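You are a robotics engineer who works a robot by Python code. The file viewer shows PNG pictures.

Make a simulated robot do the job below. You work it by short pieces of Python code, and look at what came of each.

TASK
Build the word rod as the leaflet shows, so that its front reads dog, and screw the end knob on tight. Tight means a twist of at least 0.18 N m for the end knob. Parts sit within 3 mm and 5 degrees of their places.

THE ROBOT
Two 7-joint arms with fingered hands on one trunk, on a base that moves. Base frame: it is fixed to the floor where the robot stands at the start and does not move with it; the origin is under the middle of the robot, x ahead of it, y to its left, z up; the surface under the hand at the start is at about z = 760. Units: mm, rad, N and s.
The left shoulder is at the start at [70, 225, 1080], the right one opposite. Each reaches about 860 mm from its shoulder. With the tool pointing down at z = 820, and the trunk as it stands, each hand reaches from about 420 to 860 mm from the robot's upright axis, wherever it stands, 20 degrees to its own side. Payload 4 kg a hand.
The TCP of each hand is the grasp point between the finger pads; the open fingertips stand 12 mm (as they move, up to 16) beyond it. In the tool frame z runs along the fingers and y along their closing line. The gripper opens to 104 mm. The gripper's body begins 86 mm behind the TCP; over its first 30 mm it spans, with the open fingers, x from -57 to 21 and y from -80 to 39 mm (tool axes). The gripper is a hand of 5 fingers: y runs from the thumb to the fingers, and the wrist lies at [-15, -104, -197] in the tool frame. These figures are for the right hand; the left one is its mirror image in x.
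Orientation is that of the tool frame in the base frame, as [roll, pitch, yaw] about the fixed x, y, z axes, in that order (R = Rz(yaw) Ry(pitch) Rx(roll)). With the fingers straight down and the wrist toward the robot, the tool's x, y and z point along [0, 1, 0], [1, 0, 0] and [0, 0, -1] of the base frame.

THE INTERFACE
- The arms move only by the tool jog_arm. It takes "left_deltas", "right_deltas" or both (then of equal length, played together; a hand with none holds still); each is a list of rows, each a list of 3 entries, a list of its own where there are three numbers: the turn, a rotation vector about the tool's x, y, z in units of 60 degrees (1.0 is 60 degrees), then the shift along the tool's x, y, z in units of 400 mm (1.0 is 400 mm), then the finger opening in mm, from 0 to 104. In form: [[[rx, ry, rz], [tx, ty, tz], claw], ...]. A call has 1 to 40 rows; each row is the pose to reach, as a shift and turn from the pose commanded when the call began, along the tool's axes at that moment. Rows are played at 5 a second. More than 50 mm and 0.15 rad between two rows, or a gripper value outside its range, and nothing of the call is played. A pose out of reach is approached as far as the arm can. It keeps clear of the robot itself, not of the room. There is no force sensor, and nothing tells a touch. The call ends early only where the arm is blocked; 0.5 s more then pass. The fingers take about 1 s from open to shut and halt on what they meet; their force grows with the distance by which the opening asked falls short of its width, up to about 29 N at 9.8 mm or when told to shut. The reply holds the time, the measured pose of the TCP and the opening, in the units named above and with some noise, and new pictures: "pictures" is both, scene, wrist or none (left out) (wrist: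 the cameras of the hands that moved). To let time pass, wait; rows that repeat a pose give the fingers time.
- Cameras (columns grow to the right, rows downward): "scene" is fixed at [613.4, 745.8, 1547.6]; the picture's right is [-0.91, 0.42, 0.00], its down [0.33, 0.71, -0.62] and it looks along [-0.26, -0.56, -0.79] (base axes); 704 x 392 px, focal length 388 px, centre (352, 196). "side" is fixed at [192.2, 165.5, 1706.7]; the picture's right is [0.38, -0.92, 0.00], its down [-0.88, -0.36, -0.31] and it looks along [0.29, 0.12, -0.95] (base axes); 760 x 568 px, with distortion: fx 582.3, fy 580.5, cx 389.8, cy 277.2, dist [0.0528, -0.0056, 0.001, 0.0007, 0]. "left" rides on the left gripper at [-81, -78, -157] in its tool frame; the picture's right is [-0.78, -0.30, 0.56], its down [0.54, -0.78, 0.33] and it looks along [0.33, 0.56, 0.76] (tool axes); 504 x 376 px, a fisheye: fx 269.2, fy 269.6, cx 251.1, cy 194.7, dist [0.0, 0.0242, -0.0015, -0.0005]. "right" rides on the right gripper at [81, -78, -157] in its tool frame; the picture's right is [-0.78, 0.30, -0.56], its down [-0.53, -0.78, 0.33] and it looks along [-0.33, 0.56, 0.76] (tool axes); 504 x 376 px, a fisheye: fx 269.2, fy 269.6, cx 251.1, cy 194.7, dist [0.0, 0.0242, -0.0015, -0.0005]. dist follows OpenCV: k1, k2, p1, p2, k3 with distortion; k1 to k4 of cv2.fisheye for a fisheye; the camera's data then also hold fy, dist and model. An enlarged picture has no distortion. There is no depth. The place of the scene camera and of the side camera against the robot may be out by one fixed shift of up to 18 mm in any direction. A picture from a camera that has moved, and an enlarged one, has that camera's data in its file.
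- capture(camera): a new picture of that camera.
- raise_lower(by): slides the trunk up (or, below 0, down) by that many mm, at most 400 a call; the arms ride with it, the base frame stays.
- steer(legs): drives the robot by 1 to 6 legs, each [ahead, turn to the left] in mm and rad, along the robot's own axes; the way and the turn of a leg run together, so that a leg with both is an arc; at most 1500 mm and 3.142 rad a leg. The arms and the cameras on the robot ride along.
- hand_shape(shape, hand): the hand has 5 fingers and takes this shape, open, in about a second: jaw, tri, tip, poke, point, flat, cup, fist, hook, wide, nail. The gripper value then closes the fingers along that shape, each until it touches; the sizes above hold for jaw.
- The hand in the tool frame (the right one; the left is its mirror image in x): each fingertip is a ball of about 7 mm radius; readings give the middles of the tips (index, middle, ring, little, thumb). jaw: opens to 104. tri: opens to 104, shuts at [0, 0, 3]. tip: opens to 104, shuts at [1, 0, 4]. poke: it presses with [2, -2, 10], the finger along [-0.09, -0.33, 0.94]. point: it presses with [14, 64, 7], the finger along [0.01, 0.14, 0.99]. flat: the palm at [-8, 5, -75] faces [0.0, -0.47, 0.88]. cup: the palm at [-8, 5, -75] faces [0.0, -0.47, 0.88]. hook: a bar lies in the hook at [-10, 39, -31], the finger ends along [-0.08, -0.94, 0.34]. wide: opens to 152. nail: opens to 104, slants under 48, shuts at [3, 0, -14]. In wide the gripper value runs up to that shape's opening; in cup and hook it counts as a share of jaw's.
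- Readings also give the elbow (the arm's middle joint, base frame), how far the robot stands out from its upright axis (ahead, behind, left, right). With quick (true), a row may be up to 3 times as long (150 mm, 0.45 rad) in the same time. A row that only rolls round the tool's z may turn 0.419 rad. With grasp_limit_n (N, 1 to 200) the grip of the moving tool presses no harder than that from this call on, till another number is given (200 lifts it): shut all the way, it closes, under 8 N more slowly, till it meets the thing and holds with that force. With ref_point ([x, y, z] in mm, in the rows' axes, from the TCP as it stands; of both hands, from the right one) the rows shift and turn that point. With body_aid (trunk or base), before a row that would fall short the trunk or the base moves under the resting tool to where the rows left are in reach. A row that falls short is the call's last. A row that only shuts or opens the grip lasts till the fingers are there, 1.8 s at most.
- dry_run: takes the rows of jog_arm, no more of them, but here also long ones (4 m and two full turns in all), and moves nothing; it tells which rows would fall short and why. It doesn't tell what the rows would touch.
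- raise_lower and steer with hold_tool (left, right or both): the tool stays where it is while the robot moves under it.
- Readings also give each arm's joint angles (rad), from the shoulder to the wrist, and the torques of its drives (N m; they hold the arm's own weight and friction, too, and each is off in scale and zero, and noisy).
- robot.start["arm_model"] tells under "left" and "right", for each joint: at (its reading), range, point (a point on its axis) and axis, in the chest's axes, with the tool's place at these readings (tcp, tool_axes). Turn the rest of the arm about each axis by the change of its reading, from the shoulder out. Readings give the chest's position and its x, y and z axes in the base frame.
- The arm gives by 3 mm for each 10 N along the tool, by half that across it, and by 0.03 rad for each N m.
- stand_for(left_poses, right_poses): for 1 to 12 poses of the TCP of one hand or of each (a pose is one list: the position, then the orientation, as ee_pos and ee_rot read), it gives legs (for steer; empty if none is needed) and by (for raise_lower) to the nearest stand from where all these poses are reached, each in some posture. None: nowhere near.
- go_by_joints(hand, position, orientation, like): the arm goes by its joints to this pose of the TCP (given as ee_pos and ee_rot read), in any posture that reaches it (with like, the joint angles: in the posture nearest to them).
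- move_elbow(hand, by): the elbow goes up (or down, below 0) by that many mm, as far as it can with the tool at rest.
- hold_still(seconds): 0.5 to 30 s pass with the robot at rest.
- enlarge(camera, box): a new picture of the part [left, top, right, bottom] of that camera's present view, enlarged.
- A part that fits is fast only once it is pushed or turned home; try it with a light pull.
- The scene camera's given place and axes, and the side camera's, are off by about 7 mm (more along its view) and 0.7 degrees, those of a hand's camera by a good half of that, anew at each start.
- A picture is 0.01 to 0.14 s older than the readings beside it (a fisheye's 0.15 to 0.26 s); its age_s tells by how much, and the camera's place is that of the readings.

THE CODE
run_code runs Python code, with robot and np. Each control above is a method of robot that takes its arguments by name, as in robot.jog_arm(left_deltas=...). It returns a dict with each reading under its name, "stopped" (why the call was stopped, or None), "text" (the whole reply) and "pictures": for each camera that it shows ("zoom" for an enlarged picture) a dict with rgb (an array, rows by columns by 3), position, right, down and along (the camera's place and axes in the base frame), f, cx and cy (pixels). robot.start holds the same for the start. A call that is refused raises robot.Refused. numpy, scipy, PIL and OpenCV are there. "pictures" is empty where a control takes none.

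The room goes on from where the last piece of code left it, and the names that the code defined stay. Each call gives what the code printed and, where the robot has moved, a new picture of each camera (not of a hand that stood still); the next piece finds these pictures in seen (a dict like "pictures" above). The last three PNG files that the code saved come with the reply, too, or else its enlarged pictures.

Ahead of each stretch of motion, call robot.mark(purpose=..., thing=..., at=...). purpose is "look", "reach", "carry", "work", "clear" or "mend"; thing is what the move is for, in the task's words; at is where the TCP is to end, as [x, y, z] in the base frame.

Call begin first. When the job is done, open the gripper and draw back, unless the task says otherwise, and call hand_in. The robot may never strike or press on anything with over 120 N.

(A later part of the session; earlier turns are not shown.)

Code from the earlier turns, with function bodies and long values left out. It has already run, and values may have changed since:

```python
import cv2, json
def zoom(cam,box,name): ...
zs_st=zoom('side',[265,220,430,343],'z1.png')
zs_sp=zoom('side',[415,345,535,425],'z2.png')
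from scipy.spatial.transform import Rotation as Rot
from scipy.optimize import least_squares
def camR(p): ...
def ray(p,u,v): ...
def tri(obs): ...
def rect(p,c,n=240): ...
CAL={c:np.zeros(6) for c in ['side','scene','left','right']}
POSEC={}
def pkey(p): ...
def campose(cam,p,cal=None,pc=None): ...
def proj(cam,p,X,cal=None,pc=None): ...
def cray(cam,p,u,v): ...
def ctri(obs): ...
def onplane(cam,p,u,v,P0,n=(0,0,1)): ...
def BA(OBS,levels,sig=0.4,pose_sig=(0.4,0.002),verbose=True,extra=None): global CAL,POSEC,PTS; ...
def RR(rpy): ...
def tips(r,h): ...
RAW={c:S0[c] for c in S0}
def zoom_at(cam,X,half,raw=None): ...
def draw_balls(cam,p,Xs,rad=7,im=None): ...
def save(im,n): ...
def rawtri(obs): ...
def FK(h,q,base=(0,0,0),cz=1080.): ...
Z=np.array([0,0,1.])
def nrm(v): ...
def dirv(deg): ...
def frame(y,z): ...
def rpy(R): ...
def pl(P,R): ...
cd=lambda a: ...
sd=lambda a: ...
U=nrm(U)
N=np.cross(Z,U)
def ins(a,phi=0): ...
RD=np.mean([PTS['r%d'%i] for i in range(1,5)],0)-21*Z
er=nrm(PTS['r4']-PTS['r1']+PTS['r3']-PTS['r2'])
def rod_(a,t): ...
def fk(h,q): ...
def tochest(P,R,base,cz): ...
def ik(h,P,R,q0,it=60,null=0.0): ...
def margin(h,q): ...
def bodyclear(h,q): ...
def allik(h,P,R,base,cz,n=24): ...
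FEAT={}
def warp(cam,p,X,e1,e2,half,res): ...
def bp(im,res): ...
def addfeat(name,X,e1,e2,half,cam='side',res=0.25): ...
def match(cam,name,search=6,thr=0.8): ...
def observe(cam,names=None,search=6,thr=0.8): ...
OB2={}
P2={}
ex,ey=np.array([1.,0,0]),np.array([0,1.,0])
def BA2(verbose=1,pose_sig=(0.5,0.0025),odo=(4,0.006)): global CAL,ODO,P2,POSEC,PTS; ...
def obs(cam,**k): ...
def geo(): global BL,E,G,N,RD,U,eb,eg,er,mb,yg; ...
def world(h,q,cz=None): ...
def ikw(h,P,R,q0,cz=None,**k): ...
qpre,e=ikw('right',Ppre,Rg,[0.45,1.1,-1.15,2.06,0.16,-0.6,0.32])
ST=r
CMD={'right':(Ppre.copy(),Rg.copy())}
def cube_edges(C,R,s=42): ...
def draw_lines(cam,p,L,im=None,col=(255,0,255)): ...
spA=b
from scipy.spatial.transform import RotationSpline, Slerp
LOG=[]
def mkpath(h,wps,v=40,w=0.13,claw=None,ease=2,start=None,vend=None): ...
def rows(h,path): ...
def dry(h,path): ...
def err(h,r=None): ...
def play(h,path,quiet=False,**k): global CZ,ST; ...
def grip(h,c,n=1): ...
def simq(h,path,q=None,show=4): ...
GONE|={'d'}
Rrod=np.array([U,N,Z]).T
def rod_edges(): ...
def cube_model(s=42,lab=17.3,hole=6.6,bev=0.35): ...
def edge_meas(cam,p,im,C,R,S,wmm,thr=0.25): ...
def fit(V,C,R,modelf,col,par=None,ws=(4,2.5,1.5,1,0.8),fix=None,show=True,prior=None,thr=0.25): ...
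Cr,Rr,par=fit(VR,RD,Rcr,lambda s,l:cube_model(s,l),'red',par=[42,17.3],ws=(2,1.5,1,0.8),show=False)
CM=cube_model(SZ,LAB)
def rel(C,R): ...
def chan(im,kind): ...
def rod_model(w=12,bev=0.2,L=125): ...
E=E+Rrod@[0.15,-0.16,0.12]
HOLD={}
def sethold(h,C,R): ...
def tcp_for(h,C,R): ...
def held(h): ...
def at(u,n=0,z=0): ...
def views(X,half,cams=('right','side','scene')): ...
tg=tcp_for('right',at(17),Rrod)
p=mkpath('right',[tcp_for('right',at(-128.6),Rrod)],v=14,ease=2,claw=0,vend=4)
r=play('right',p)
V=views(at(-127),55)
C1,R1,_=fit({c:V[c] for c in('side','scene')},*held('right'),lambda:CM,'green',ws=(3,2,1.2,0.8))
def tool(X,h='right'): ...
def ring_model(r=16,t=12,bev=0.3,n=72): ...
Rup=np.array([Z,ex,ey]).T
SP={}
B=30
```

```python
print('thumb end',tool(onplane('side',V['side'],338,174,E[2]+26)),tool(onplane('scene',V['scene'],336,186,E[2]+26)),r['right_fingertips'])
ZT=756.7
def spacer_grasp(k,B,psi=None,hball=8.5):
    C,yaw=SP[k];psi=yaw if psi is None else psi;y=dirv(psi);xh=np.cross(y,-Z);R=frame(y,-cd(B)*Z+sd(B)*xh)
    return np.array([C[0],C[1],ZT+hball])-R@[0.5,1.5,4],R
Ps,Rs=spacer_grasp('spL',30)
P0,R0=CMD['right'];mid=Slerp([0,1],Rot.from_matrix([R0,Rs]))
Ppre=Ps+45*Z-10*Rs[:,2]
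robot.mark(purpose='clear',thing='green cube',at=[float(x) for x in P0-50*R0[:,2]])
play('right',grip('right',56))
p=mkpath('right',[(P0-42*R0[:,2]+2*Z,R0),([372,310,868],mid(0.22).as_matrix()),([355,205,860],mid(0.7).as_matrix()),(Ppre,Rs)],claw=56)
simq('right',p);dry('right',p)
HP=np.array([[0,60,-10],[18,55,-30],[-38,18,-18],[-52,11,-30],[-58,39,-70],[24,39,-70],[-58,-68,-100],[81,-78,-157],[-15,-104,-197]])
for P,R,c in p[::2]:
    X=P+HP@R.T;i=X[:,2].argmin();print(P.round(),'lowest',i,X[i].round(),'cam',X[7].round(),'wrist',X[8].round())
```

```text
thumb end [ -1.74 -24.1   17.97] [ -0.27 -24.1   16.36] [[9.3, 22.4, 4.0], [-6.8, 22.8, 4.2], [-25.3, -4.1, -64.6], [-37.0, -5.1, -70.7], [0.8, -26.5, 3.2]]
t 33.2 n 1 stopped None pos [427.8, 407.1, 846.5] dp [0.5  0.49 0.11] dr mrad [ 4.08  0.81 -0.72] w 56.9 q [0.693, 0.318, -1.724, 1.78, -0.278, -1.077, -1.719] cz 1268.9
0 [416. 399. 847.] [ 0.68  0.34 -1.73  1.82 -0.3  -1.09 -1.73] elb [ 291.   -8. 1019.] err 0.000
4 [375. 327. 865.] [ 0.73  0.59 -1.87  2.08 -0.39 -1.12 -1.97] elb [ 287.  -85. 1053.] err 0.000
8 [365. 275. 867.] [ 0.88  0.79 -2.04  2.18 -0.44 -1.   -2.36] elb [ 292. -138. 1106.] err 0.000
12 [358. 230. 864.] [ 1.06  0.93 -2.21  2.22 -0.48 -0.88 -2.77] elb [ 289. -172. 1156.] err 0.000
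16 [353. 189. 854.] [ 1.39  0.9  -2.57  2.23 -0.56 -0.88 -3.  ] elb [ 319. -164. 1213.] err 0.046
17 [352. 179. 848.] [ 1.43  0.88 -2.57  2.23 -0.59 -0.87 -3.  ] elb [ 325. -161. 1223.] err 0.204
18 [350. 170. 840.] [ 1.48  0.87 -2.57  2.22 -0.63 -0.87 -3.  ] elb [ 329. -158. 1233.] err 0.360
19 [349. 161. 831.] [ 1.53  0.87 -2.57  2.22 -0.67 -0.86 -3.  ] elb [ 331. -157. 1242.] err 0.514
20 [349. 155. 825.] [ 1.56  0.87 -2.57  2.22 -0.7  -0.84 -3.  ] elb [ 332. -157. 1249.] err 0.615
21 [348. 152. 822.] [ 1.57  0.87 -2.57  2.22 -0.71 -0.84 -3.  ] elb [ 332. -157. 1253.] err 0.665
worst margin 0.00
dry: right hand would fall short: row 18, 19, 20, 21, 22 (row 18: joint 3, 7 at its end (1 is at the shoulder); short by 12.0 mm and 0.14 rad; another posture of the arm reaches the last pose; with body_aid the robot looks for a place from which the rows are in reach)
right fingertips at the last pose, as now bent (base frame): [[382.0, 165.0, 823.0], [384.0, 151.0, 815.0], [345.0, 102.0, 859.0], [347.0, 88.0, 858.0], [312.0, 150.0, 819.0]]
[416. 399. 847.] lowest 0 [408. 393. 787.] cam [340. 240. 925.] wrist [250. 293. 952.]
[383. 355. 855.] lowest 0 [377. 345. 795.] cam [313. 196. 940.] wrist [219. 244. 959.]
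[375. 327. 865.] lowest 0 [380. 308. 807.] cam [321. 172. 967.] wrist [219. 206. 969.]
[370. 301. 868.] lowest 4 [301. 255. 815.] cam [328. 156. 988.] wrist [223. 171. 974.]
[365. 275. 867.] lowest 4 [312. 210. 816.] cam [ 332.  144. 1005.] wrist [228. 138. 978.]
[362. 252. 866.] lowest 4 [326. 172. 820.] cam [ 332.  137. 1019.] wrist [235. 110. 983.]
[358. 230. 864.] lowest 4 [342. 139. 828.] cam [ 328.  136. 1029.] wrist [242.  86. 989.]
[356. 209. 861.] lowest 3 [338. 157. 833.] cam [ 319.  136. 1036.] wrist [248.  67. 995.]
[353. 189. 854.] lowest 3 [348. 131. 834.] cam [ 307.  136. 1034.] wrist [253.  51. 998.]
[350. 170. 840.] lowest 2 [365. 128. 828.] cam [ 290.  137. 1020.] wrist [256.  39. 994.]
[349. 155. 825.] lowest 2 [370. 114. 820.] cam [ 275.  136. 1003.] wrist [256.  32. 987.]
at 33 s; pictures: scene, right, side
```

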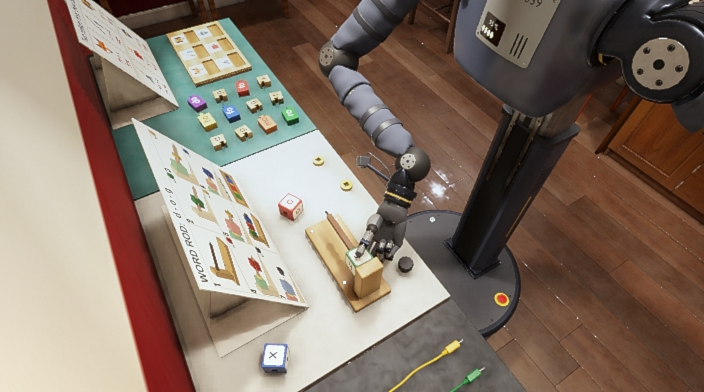

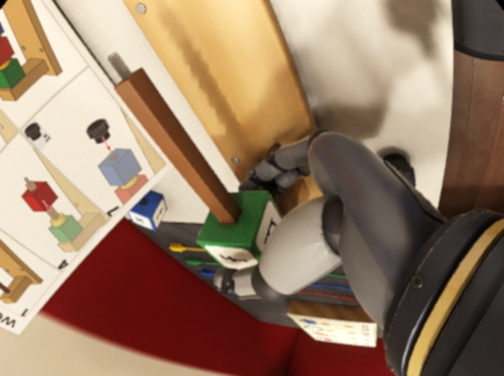

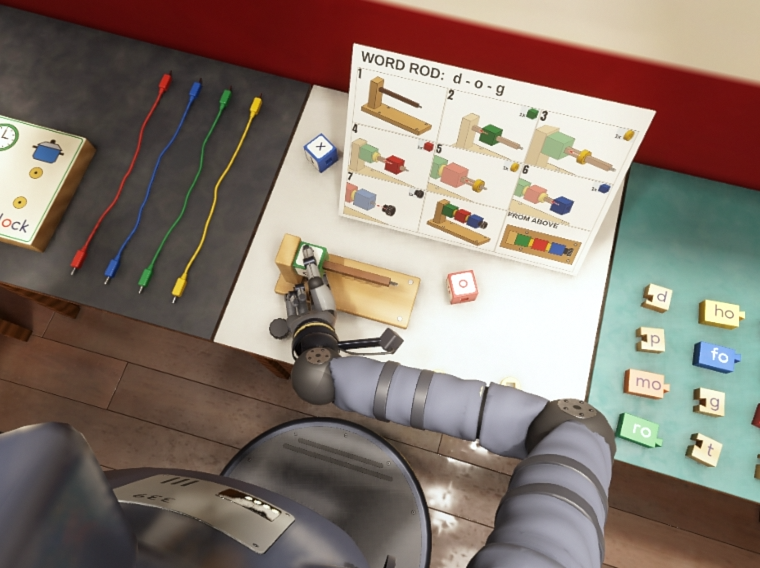

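```python
Ps,Rs=spacer_grasp('spL',0,psi=SP['spL'][1]+90)
P0,R0=CMD['right'];mid=Slerp([0,1],Rot.from_matrix([R0,Rs]))
Ppre=Ps+32*Z
p1=[(P0-42*R0[:,2]+2*Z,R0),([372,305,862],mid(0.25).as_matrix()),([352,195,840],mid(0.8).as_matrix(),54),(Ppre,Rs,52)]
p=mkpath('right',p1,claw=56)
q=simq('right',p);dry('right',p)
def clear(p,step=2,h='right'):
    M=np.diag([1 if h=='right' else -1,1,1])
    for P,R,c in p[::step]+[p[-1]]:
        X=P+HP@M@R.T;i=X[:,2].argmin();print(P.round(),'lowest',i,X[i].round(),'cam',X[7].round(),'wrist',X[8].round())
clear(p)
Ri=ins(90);mid2=Slerp([0,1],Rot.from_matrix([Rs,Ri]))
pp=mkpath('right',[(Ps+30*Z,Rs),([400,190,860],mid2(0.55).as_matrix()),(at(55,0,5),Ri),(at(-35),Ri)],start=(Ps,Rs))
simq('right',pp,q=ikw('right',Ps,Rs,q)[0],show=2);clear(pp)
```

```text
0 [416. 399. 847.] [ 0.68  0.34 -1.73  1.82 -0.3  -1.09 -1.73] elb [ 291.   -8. 1019.] err 0.000
4 [376. 327. 859.] [ 0.55  0.5  -1.62  2.09 -0.2  -1.25 -1.59] elb [ 255.  -62. 1014.] err 0.000
8 [366. 279. 861.] [ 0.47  0.58 -1.4   2.22  0.1  -1.33 -1.37] elb [ 236.  -87. 1015.] err 0.000
12 [358. 237. 854.] [ 0.42  0.68 -1.17  2.25  0.47 -1.3  -1.13] elb [ 221. -118. 1027.] err 0.000
16 [352. 198. 841.] [ 0.36  0.81 -0.98  2.17  0.87 -1.16 -0.95] elb [ 204. -154. 1049.] err 0.000
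20 [350. 161. 805.] [ 0.27  0.9  -0.86  1.96  1.26 -0.99 -0.95] elb [ 182. -177. 1062.] err 0.000
21 [350. 158. 801.] [ 0.26  0.9  -0.85  1.94  1.3  -0.97 -0.95] elb [ 180. -178. 1062.] err 0.000
worst margin 0.26
dry: every row is in reach
right fingertips at the last pose, as now bent (base frame): [[337.0, 192.0, 797.0], [354.0, 194.0, 797.0], [374.0, 153.0, 858.0], [387.0, 154.0, 864.0], [353.0, 122.0, 798.0]]
[416. 399. 847.] lowest 0 [408. 393. 787.] cam [340. 240. 925.] wrist [250. 293. 952.]
[383. 354. 853.] lowest 0 [370. 351. 794.] cam [302. 198. 932.] wrist [218. 255. 966.]
[376. 327. 859.] lowest 0 [353. 331. 803.] cam [284. 179. 942.] wrist [218. 246. 994.]
[372. 304. 862.] lowest 0 [341. 317. 811.] cam [270. 166. 951.] wrist [ 227.  238. 1019.]
[366. 279. 861.] lowest 0 [330. 302. 818.] cam [259. 152. 959.] wrist [ 241.  223. 1037.]
[362. 257. 858.] lowest 0 [323. 289. 824.] cam [252. 141. 966.] wrist [ 260.  206. 1050.]
[358. 237. 854.] lowest 0 [320. 278. 829.] cam [249. 130. 973.] wrist [ 283.  185. 1058.]
[355. 217. 848.] lowest 0 [321. 266. 834.] cam [251. 119. 978.] wrist [ 308.  160. 1059.]
[352. 198. 841.] lowest 0 [325. 252. 836.] cam [256. 106. 981.] wrist [ 333.  129. 1053.]
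[351. 177. 826.] lowest 0 [333. 236. 829.] cam [265.  90. 976.] wrist [ 356.   94. 1033.]
[350. 161. 805.] lowest 0 [342. 221. 814.] cam [275.  75. 961.] wrist [ 372.   63. 1004.]
[350. 158. 801.] lowest 0 [343. 218. 811.] cam [277.  72. 958.] wrist [375.  56. 998.]
0 [350. 158. 782.] [ 0.25  0.88 -0.87  1.88  1.29 -0.95 -1.  ] elb [ 178. -172. 1056.] err 0.000
2 [354. 160. 825.] [ 0.3   0.9  -0.83  1.95  1.34 -1.04 -0.8 ] elb [ 189. -177. 1066.] err 0.000
4 [361. 165. 839.] [ 0.35  0.87 -0.81  1.9   1.4  -1.12 -0.58] elb [ 201. -169. 1063.] err 0.000
6 [368. 169. 847.] [ 0.39  0.84 -0.8   1.84  1.45 -1.17 -0.38] elb [ 211. -161. 1060.] err 0.000
8 [375. 174. 853.] [ 0.41  0.81 -0.79  1.76  1.51 -1.21 -0.19] elb [ 218. -154. 1057.] err 0.000
10 [382. 179. 857.] [ 0.43  0.79 -0.78  1.69  1.56 -1.23 -0.  ] elb [ 223. -148. 1055.] err 0.000
12 [390. 183. 859.] [ 0.44  0.77 -0.78  1.63  1.61 -1.24  0.19] elb [ 226. -144. 1053.] err 0.000
14 [398. 189. 860.] [ 0.44  0.76 -0.78  1.58  1.65 -1.23  0.38] elb [ 227. -141. 1050.] err 0.000
16 [406. 193. 860.] [ 0.43  0.75 -0.77  1.53  1.69 -1.22  0.57] elb [ 226. -139. 1048.] err 0.000
18 [416. 197. 859.] [ 0.42  0.75 -0.77  1.5   1.73 -1.2   0.77] elb [ 223. -139. 1046.] err 0.000
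20 [425. 200. 858.] [ 0.4   0.76 -0.76  1.49  1.75 -1.17  0.99] elb [ 219. -140. 1045.] err 0.000
22 [434. 203. 856.] [ 0.38  0.76 -0.76  1.49  1.77 -1.13  1.22] elb [ 214. -142. 1043.] err 0.000
24 [444. 210. 854.] [ 0.37  0.76 -0.76  1.51  1.78 -1.08  1.47] elb [ 211. -143. 1042.] err 0.000
26 [451. 240. 848.] [ 0.37  0.72 -0.8   1.53  1.72 -1.01  1.73] elb [ 214. -130. 1033.] err 0.000
28 [443. 305. 845.] [ 0.41  0.6  -0.88  1.54  1.59 -0.94  1.86] elb [ 227.  -97. 1017.] err 0.000
29 [442. 318. 844.] [ 0.42  0.58 -0.89  1.54  1.57 -0.93  1.89] elb [ 230.  -90. 1014.] err 0.000
worst margin 0.56
[350. 158. 782.] lowest 0 [343. 218. 792.] cam [277.  72. 939.] wrist [375.  56. 979.]
[354. 160. 825.] lowest 0 [354. 220. 835.] cam [289.  83. 990.] wrist [ 388.   58. 1020.]
[361. 165. 839.] lowest 2 [405. 176. 846.] cam [ 314.  101. 1015.] wrist [ 411.   58. 1029.]
[368. 169. 847.] lowest 2 [413. 172. 846.] cam [ 342.  115. 1031.] wrist [ 432.   56. 1029.]
[375. 174. 853.] lowest 2 [419. 169. 843.] cam [ 374.  126. 1040.] wrist [ 449.   52. 1024.]
[382. 179. 857.] lowest 2 [423. 165. 839.] cam [ 406.  132. 1043.] wrist [ 463.   46. 1017.]
[390. 183. 859.] lowest 2 [424. 163. 835.] cam [ 438.  135. 1039.] wrist [ 474.   39. 1007.]
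[398. 189. 860.] lowest 4 [476. 135. 830.] cam [ 468.  133. 1031.] wrist [480.  32. 996.]
[406. 193. 860.] lowest 4 [467. 127. 818.] cam [ 495.  126. 1018.] wrist [483.  25. 985.]
[416. 197. 859.] lowest 4 [455. 120. 810.] cam [ 517.  116. 1002.] wrist [482.  18. 975.]
[425. 200. 858.] lowest 4 [441. 117. 806.] cam [535. 102. 983.] wrist [479.  12. 967.]
[434. 203. 856.] lowest 0 [457. 200. 800.] cam [546.  88. 964.] wrist [473.  10. 961.]
[444. 210. 854.] lowest 0 [455. 202. 795.] cam [551.  77. 945.] wrist [466.  13. 957.]
[451. 240. 848.] lowest 0 [452. 230. 788.] cam [550.  94. 926.] wrist [459.  43. 952.]
[443. 305. 845.] lowest 0 [445. 295. 785.] cam [542. 158. 923.] wrist [451. 107. 949.]
[442. 318. 844.] lowest 0 [443. 308. 784.] cam [540. 171. 922.] wrist [450. 120. 948.]
at 33 s; pictures: scene, side
```

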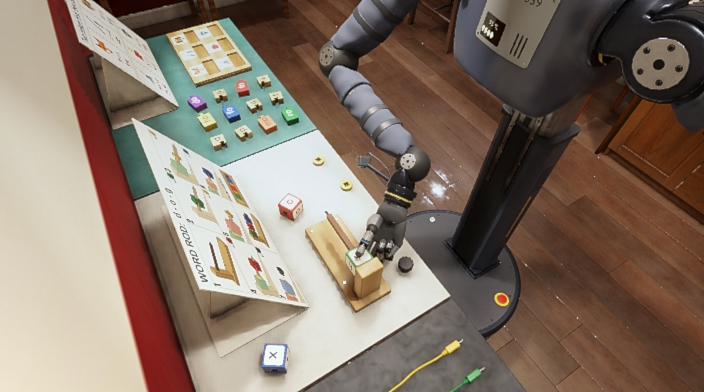

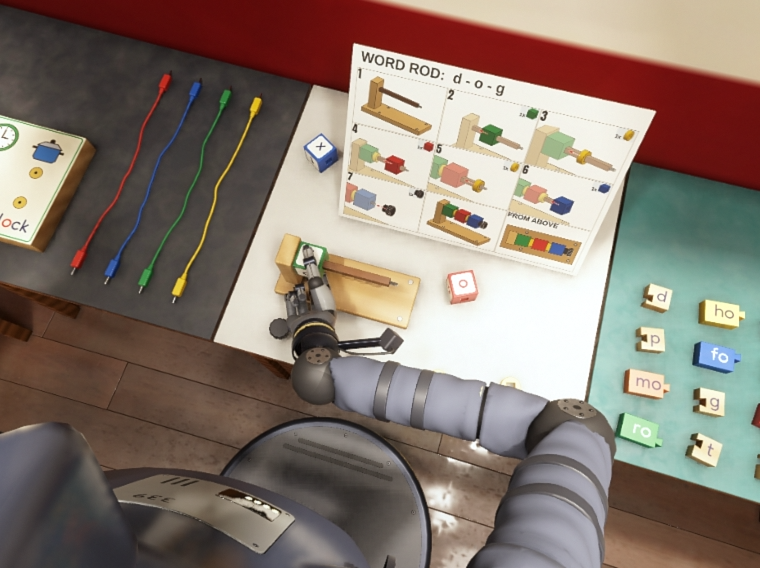

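```python
def follow(h,q,segs,n=10):
    tot=0;worst=9;qs=[];ang=[]
    for (Pa,Ra),(Pb,Rb) in zip(segs[:-1],segs[1:]):
        sl=Slerp([0,1],Rot.from_matrix([Ra,Rb]));ang.append(round(np.degrees(Rot.from_matrix(Ra.T@Rb).magnitude())))
        for s in np.linspace(0,1,n+1)[1:]:
            qn,e=ikw(h,Pa+(Pb-Pa)*s,sl(s).as_matrix(),q,it=25)
            if e>1e-3: return None
            tot+=np.abs(qn-q).max();q=qn;worst=min(worst,margin(h,q).min())
        qs.append(q)
    return tot,worst,ang,qs
geo_r=Rr[:,0]
Rred=frame(np.cross(er,Z),-cd(30)*Z-sd(30)*er)
qn=np.array(ST['right_joint angles']);res=[]
for k in SP:
    for phi in(-60,-45,-30,-15,0,20,45):
        for j in range(-1,3):
            psi=SP[k][1]-phi+90*j
            Ps_,Rs_=spacer_grasp(k,0,psi)
            f=follow('right',qn,[CMD['right'],(Ps_+40*Z,Rs_),(at(30),ins(90,phi)),(RD+60*Z,Rred),(at(40),ins(30))],n=8)
            if f: res.append((f[0],k,phi,round(psi),f[1],f[2],f[3]))
res.sort(key=lambda x:x[0])
for x in res[:14]: print('%.1f'%x[0],x[1:4],'m %.2f'%x[4],x[5],[q[4:].round(1).tolist() for q in x[6]])
```

```text
6.7 ('spL', -60, 66) m 0.36 [159, 120, 173, 106] [[0.8, -0.9, -0.3], [1.7, -0.7, 0.5], [1.4, -1.2, -1.9], [-0.1, -0.7, -2.4]]
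7.0 ('spR', -60, 82) m 0.38 [149, 129, 173, 106] [[1.6, -0.7, -1.1], [2.5, -0.3, 0.1], [1.6, -1.0, -1.9], [-0.3, -0.7, -2.1]]
7.8 ('spL', -60, 156) m 0.23 [105, 179, 173, 106] [[1.6, -1.5, -1.8], [2.6, -0.3, -0.1], [1.7, -1.0, -1.9], [-0.3, -0.7, -2.0]]
at 33 s; pictures: none, as the robot has not moved
```

```python
PHI=-45
Ps,Rs=spacer_grasp('spL',0,psi=SP['spL'][1]-PHI)
P0,R0=CMD['right'];mid=Slerp([0,1],Rot.from_matrix([R0,Rs]));print(np.degrees(Rot.from_matrix(R0.T@Rs).magnitude()))
Ppre=Ps+28*Z
p=mkpath('right',[(P0-42*R0[:,2]+2*Z,R0),([372,305,862],mid(0.25).as_matrix()),([352,195,835],mid(0.8).as_matrix(),54),(Ppre,Rs,52)],claw=56,w=0.14)
q=simq('right',p);clear(p)
d=robot.dry_run(right_deltas=rows('right',p))['text'];print(d)
if 'every row is in reach' in d:
    robot.mark(purpose='reach',thing='first spacer',at=[float(x) for x in Ps])
    r=play('right',p);print(r['right_fingertips'])
    V=views(Ps+22*Z,55);T=tips(r,'right')
    for i,c in enumerate(V): save(draw_balls(c,V[c],T[[0,1,4]]),'z%d.png'%(i+1))
```

```text
169.96706643774016
0 [416. 399. 847.] [ 0.68  0.34 -1.73  1.82 -0.3  -1.09 -1.73] elb [ 291.   -8. 1020.] err 0.000
4 [377. 331. 858.] [ 0.5   0.49 -1.62  2.05 -0.37 -1.21 -1.51] elb [ 241.  -60. 1004.] err 0.000
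8 [369. 291. 862.] [ 0.33  0.53 -1.41  2.16 -0.29 -1.28 -1.19] elb [201. -75. 991.] err 0.000
12 [361. 252. 856.] [ 0.2   0.57 -1.18  2.24 -0.14 -1.28 -0.87] elb [166. -92. 988.] err 0.000
16 [355. 218. 845.] [ 0.07  0.63 -0.94  2.28  0.07 -1.23 -0.54] elb [ 137. -113.  994.] err 0.000
20 [351. 183. 827.] [-0.06  0.71 -0.68  2.25  0.33 -1.08 -0.23] elb [ 107. -142. 1010.] err 0.000
24 [348. 158. 797.] [-0.18  0.76 -0.53  2.13  0.55 -0.89 -0.05] elb [  83. -159. 1023.] err 0.000
worst margin 0.24
[416. 399. 847.] lowest 0 [408. 393. 787.] cam [340. 240. 925.] wrist [251. 293. 952.]
[384. 356. 853.] lowest 0 [372. 353. 793.] cam [300. 198. 927.] wrist [216. 256. 961.]
[377. 331. 858.] lowest 0 [358. 340. 801.] cam [273. 182. 924.] wrist [207. 248. 976.]
[373. 312. 862.] lowest 0 [350. 333. 809.] cam [250. 177. 923.] wrist [205. 245. 992.]
[369. 291. 862.] lowest 1 [324. 304. 816.] cam [229. 172. 923.] wrist [ 207.  236. 1006.]
[365. 271. 860.] lowest 0 [342. 313. 823.] cam [213. 171. 925.] wrist [ 214.  225. 1018.]
[361. 252. 856.] lowest 0 [343. 303. 828.] cam [201. 173. 930.] wrist [ 224.  211. 1027.]
[358. 235. 851.] lowest 0 [347. 292. 833.] cam [195. 176. 937.] wrist [ 237.  194. 1034.]
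[355. 218. 845.] lowest 0 [354. 278. 836.] cam [196. 177. 946.] wrist [ 251.  173. 1037.]
[353. 201. 838.] lowest 0 [362. 261. 837.] cam [202. 175. 955.] wrist [ 266.  147. 1036.]
[351. 183. 827.] lowest 0 [372. 240. 832.] cam [213. 168. 961.] wrist [ 279.  117. 1028.]
[349. 166. 808.] lowest 0 [382. 217. 817.] cam [228. 156. 958.] wrist [ 290.   85. 1007.]
[348. 158. 797.] lowest 0 [386. 205. 807.] cam [236. 148. 954.] wrist [295.  68. 994.]
[348. 158. 797.] lowest 0 [386. 205. 807.] cam [236. 148. 954.] wrist [295.  68. 994.]
every row is in reach
right fingertips at the last pose, as now bent (base frame): [[363.0, 191.0, 793.0], [377.0, 180.0, 793.0], [362.0, 137.0, 854.0], [372.0, 129.0, 860.0], [326.0, 130.0, 794.0]]
t 38.7 n 25 stopped None pos [348.1, 157.9, 797.5] dp [-0.35 -0.08  0.3 ] dr mrad [-2.35 -1.96  1.47] w 53.1 q [-0.115, 0.822, -0.623, 2.135, 0.522, -0.848, 0.047] cz 1268.5
[[8.5, 33.4, 3.9], [-9.5, 32.6, 4.2], [-25.3, -7.1, -54.2], [-35.5, -8.2, -62.1], [0.1, -34.0, 2.6]]
at 39 s; pictures: scene, right, side, z1.png, z2.png, z3.png
```

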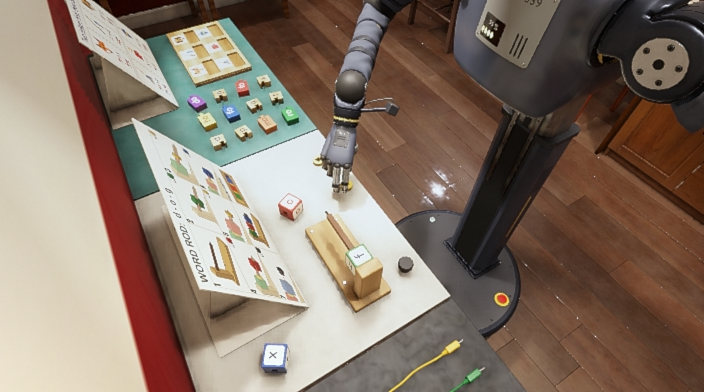

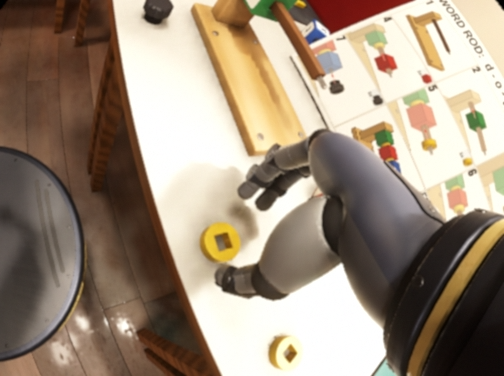

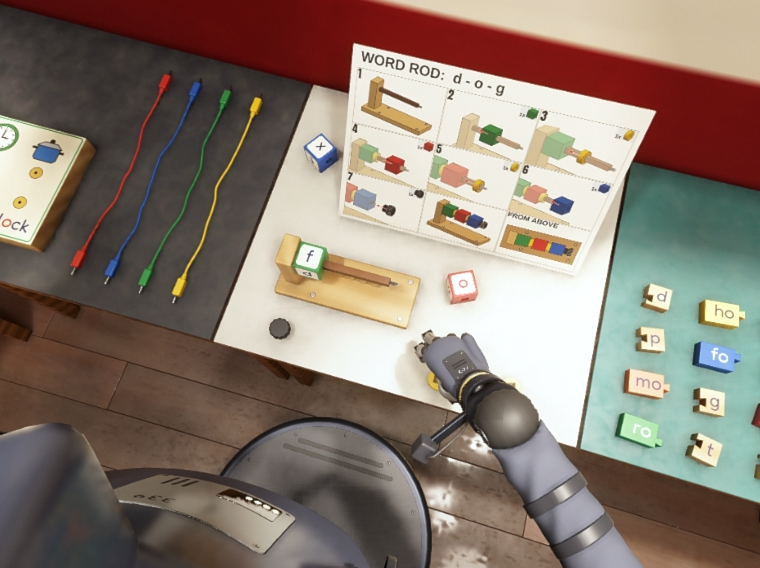

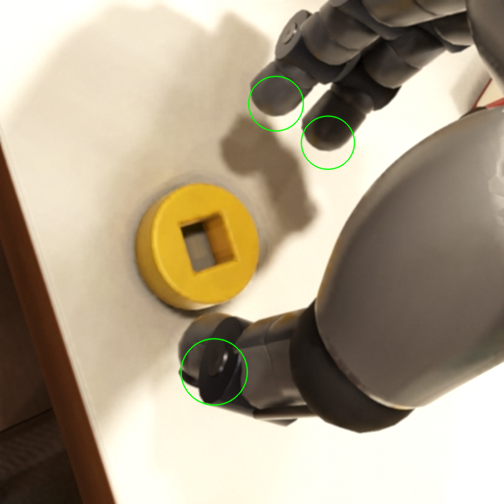

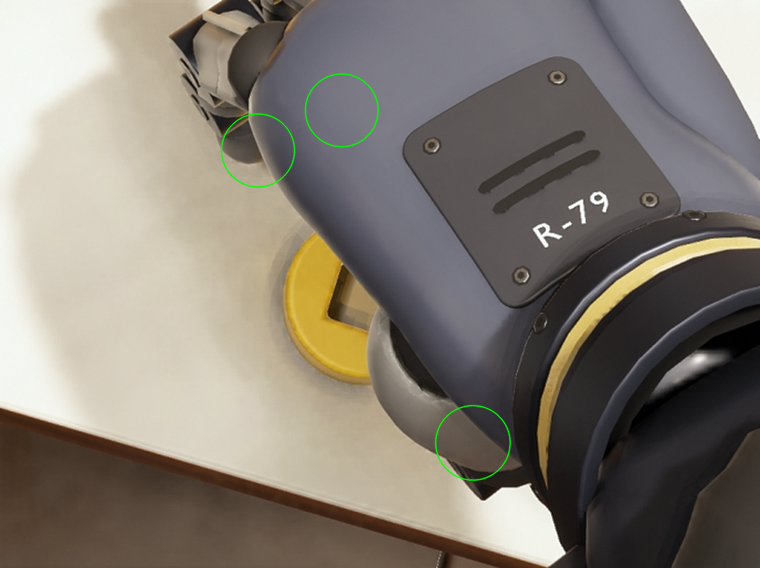

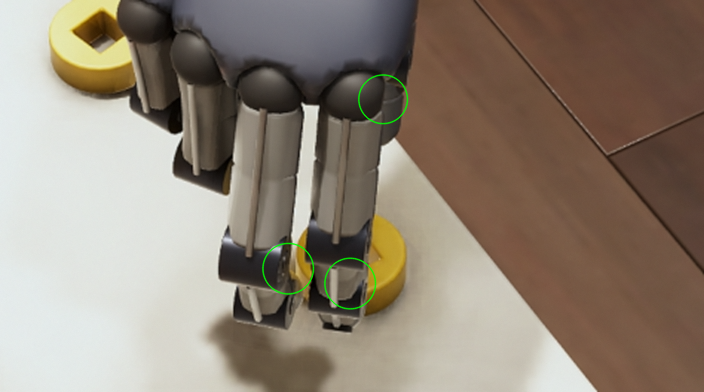

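```python
T=tips(ST,'right')
Vi={c:zoom_at(c,T[0]+4*Rs[:,1]-0*Z,24) for c in('right','side')}
Vt={c:zoom_at(c,T[4]+4*Rs[:,1]-0*Z,24) for c in('right','scene')}
def grid(im,step=50):
    im=im.copy()
    for x in range(0,im.shape[1],step):
        for y in range(0,im.shape[0],step): cv2.drawMarker(im,(x,y),(0,255,255),cv2.MARKER_CROSS,5,1)
    return im
g=lambda im:(255*(im/255.)**0.6).astype(np.uint8)
save(np.hstack([grid(g(Vi['right']['rgb'])),grid(g(Vt['right']['rgb']))[:,:]]),'z1.png');save(grid(g(Vi['side']['rgb'])),'z2.png');save(grid(g(Vt['scene']['rgb'])),'z3.png')
C,R,_=fit({'right':V['right']},SP['spL'][0],Rup,lambda:ring_model(16,11.4),'yellow',ws=(2,1.2,0.8),prior=(1.0,200),show=False);print(C-SP['spL'][0])
```

```text
fit n {'right': 89} med res 0.06 []
[-0.37  1.39 -0.12]
at 39 s; pictures: z1.png, z2.png, z3.png
```

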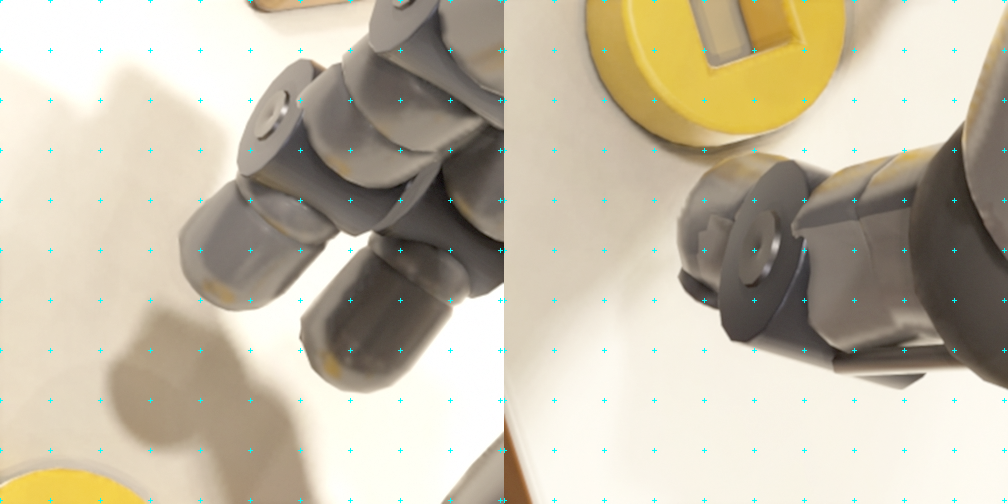

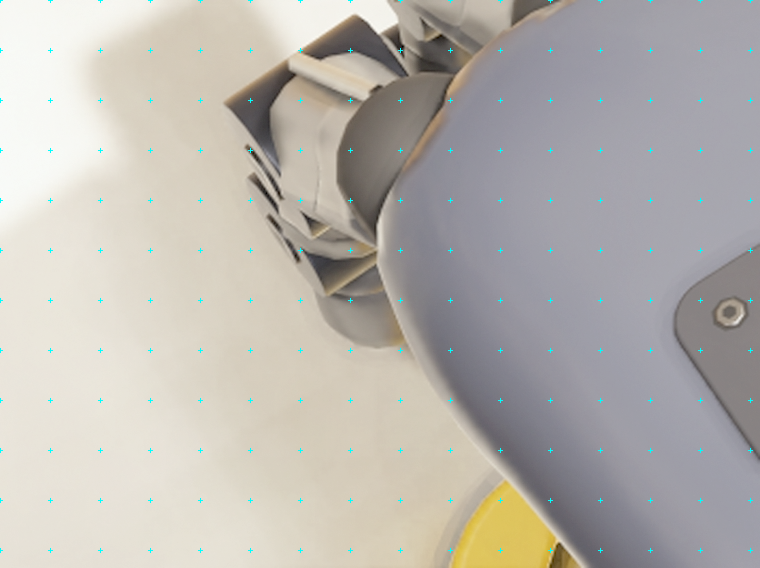

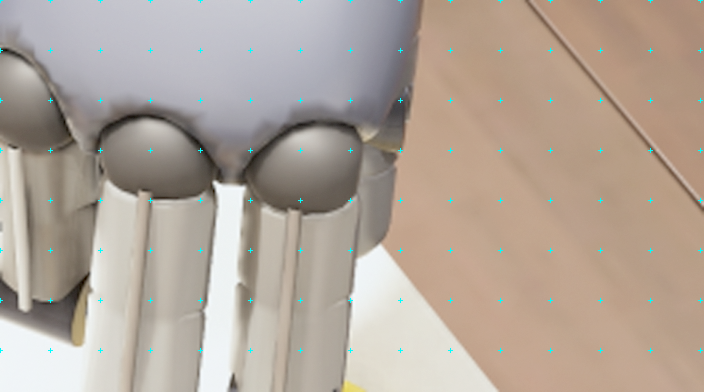

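```python
obs('right',search=6,thr=0.85,names=[k for k in FEAT if k[0]=='L'])
cal0=({k:v.copy() for k,v in CAL.items()},dict(POSEC))
def fixpose(cam,names=None):
    """correct only this one hand-camera pose against the frozen landmarks"""
    k=pkey(RAW[cam]);O=[(P2[n],o) for n in OB2 for o in OB2[n] if o[0]==cam and pkey(o[1])==k]
    def res(x):
        r=[x[:3]/0.6,x[3:]/0.003]
        for X,(c,p,u,v) in O:
            o,R=campose(c,p,CAL,{k:x});d=nrm([(u-p['cx'])/p['f'],(v-p['cy'])/p['f'],1.]);Y=(X-o)@R;r.append((Y-d*(Y@d))/0.2)
        return np.concatenate(r)
    s=least_squares(res,np.zeros(6),loss='soft_l1',x_scale=[1,1,1,.005,.005,.005]);POSEC[k]=s.x;print('pose fix',len(O),s.x[:3],s.x[3:]*1000,'cost %.1f'%s.cost)
fixpose('right')
for nme,o,rad in[('index',[('right',Vi['right'],235,255),('side',Vi['side'],378,284)],56),('thumb',[('right',Vt['right'],243,222),('scene',Vt['scene'],336,205)],69)]:
    X,e=ctri(o);oo,Rc=campose('right',o[0][1]);print(nme,tool(X),e,'radius',rad*((X-oo)@Rc[:,2])/o[0][1]['f'])
print('middle',tool(onplane('right',Vi['right'],357,336,CMD['right'][0][2]-5)))
C,R,_=fit({'right':V['right']},SP['spL'][0],Rup,lambda:ring_model(16,11.4),'yellow',ws=(2,1.2,0.8),prior=(1.0,200),show=False);print(C-SP['spL'][0])
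for nme,px,xx in[('iMCP',(354,95),12),('mMCP',(269,92),-10),('rMCP',(197,57),-30),('lMCP',(143,17),-47)]:
    pass
print('iMCP',tool(ctri([('side',V['side'],268,62),('scene',V['scene'],354,95)])[0]))
```

```text
right  L0:0.96(-2.4,-1.1) L1:0.92(-2.1,-1.2) L3:0.99(-2.2,-0.9) L4:0.98(-2.0,-0.9) L5:0.99(-1.7,-0.9) L9:0.99(-2.2,-0.6) L10:0.99(-2.0,-0.6) L11:0.99(-1.9,-0.8) L12:0.98(-1.6,-0.7) L13:0.99(-1.9,-0.3) L14:0.97(-2.0,-0.2) L15:0.98(-1.7,-0.5) L16:no(0.09) L17:no(0.06) L18:no(0.09)
pose fix 12 [0.41 0.5  0.4 ] [-1.96 -0.11  1.89] cost 2.1
index [ 7.9  37.89  7.78] [0.1, 0.1] radius 6.238032599504679
thumb [ -0.97 -29.18   5.8 ] [1.56, 1.56] radius 7.225759567772625
middle [-8.31 36.21  5.  ]
fit n {'right': 91} med res 0.06 []
[-0.    0.57 -0.47]
iMCP [ 10.26  35.44 -76.35]
at 39 s; pictures: 349_zoom.png, 350_zoom.png, 351_zoom.png
```

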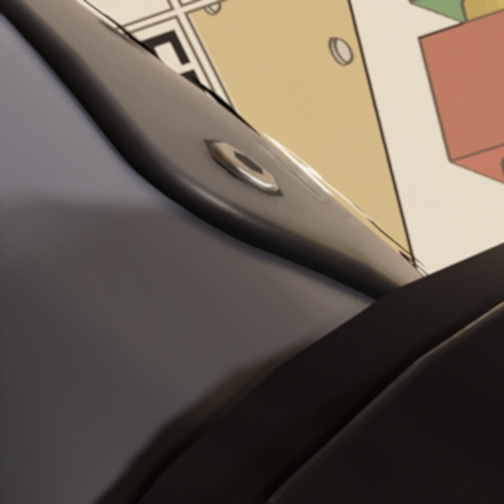

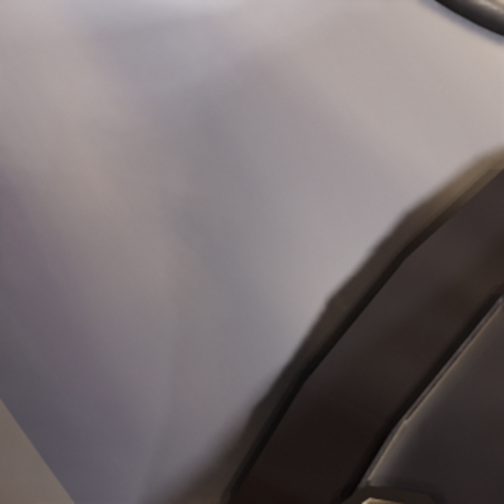

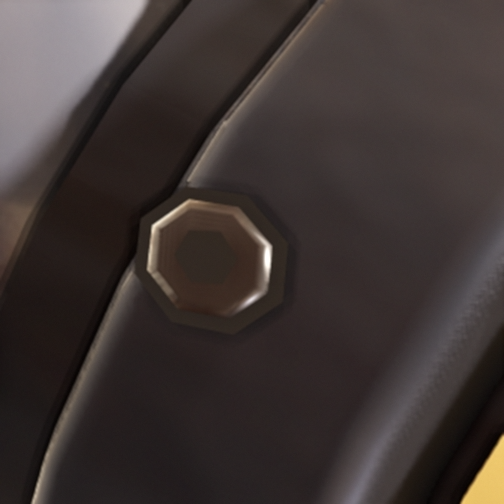

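```python
def spacer_grasp(k,psi):
    C,yaw=SP[k];R=frame(dirv(psi),-Z);return np.array([C[0],C[1]+0.3,ZT+14.4])-R@[-0.8,3.6,0],R
Ps,Rs=spacer_grasp('spL',SP['spL'][1]-PHI);GONE|={'spL'}
robot.mark(purpose='reach',thing='first spacer',at=[float(x) for x in Ps])
p=mkpath('right',[(Ps+10*Z,Rs,48),(Ps,Rs,46)],v=12,ease=1,vend=2)
play('right',p)
r=play('right',grip('right',0),grasp_limit_n=10);print(r['right_fingertips'])
V=views(SP['spL'][0],36,cams=('right','side'))
C,R,_=fit({'right':V['right']},SP['spL'][0],Rup,lambda:ring_model(16,11.4),'yellow',ws=(3,2,1.2,0.8),prior=(0.1,3));print(C-SP['spL'][0],R[:,0],tool(C));save(V['side']['rgb'],'z2.png')
```

```text
t 39.9 n 4 stopped None pos [345.5, 159.4, 772.3] dp [-0.62  1.93  1.2 ] dr mrad [-1.09 -0.4   1.47] w 46.1 q [-0.127, 0.796, -0.646, 2.059, 0.503, -0.785, 0.019] cz 1268.6
t 40.6 n 1 stopped None pos [345.0, 159.0, 772.5] dp [-1.12  1.53  1.4 ] dr mrad [-2.02  1.63  3.47] w 33.8 q [-0.127, 0.796, -0.646, 2.061, 0.503, -0.791, 0.021] cz 1269.0
[[8.8, 21.9, 4.2], [-7.7, 22.1, 3.9], [-25.3, -7.1, -54.2], [-35.7, -7.6, -61.2], [0.0, -28.0, 3.2]]
fit n {'right': 86} med res 0.05 []
[-1.94 -0.32  0.15] [ 0.01 -0.02  1.  ] [0.31 1.89 8.28]
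at 41 s; pictures: scene, right, side, z1.png, z2.png
```

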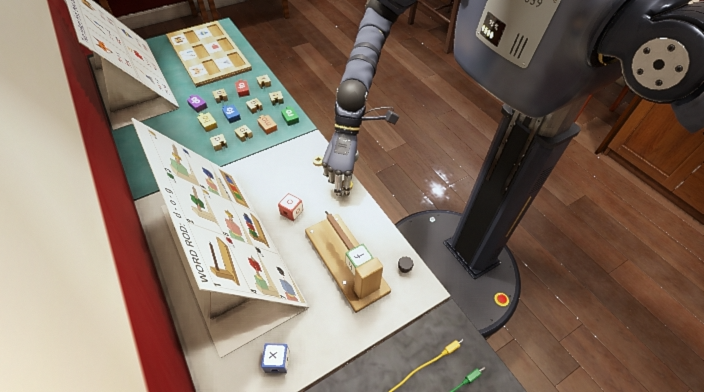

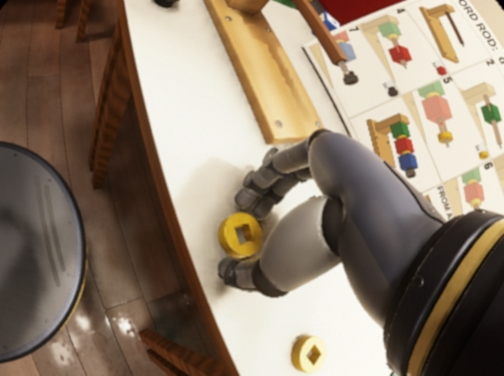

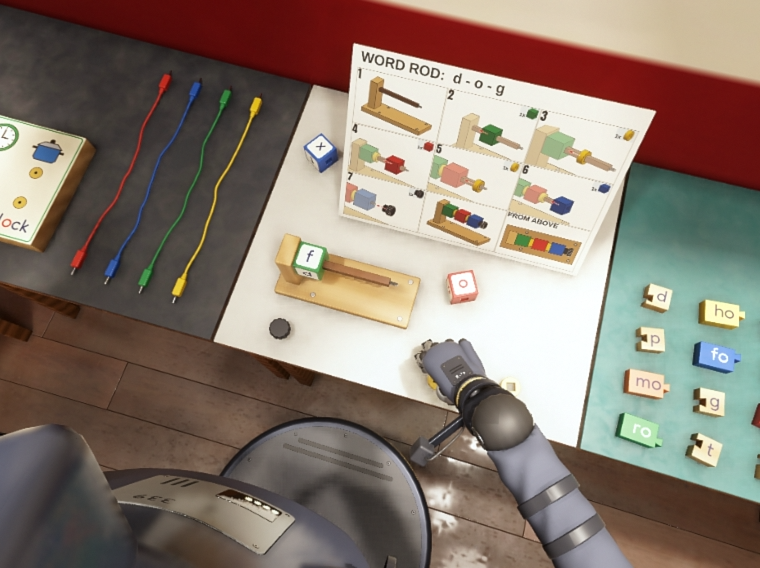

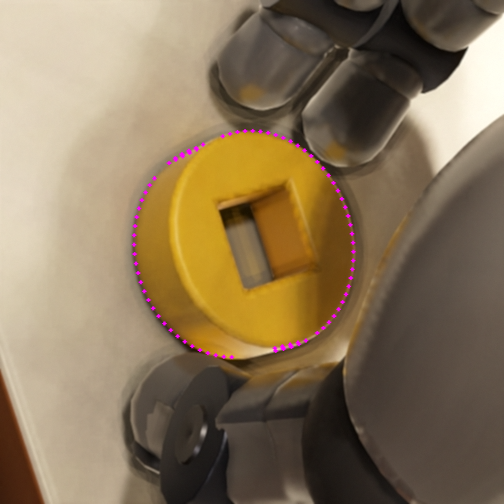

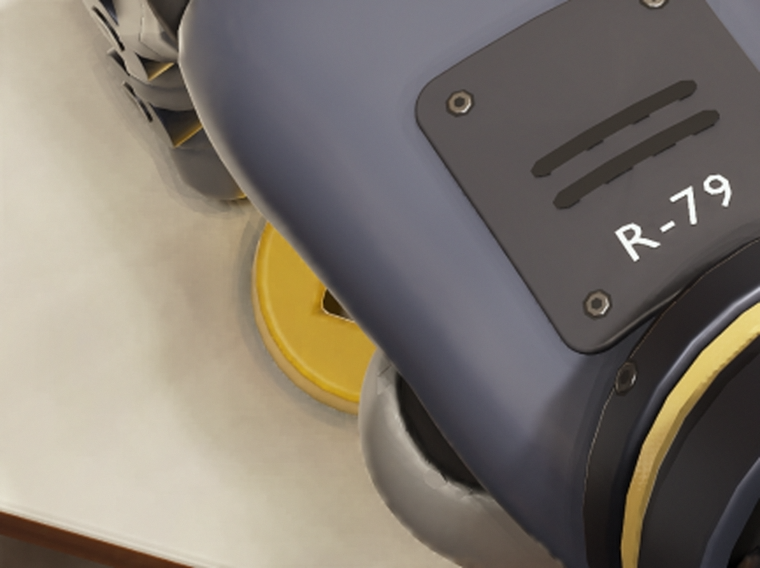

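```python
for l in LOG[-3:]: print(l[4]['right_joint torques'],l[4]['right_fingertips'][0],l[4]['right_fingertips'][4])
Ps2=Ps+2.0*Z
r=play('right',[(Ps2,Rs,0)]*2,grasp_limit_n=12);print(r['right_fingertips'],r['right_joint torques'])
V=views(SP['spL'][0],36,cams=('right','side'))
C,R,_=fit({'right':V['right']},SP['spL'][0],Rup,lambda:ring_model(16,11.4),'yellow',ws=(3,2,1.2,0.8),prior=(0.1,3));print(C-SP['spL'][0],R[:,0],tool(C));save(V['side']['rgb'],'z2.png')
```

```text
[5.38, 6.71, 4.17, 5.49, 0.25, 0.45, 0.11] [8.5, 33.4, 3.9] [0.1, -34.0, 2.6]
[5.07, 6.67, 2.59, 5.02, 0.07, 0.26, -0.02] [8.9, 29.8, 4.4] [0.5, -31.2, 3.3]
[5.21, 7.06, 2.85, 5.43, 0.06, 0.38, 0.08] [8.8, 21.9, 4.2] [0.0, -28.0, 3.2]
t 41.5 n 2 stopped None pos [345.7, 157.6, 772.9] dp [-0.42  0.13 -0.2 ] dr mrad [-1.09 -0.4   2.47] w 23.5 q [-0.129, 0.796, -0.646, 2.065, 0.499, -0.787, 0.023] cz 1267.6
[[8.8, 17.4, 3.2], [-8.7, 15.3, 4.1], [-24.8, -6.7, -58.3], [-36.3, -7.9, -64.4], [-0.7, -22.9, 2.7]] [5.29, 5.73, 3.39, 6.32, 0.12, 0.52, 0.09]
fit n {'right': 69} med res 0.07 []
[-2.2 -0.3 -0.9] [-0.02 -0.02  1.  ] [ 0.53  1.74 11.33]
at 41 s; pictures: scene, right, side, z1.png, z2.png
```

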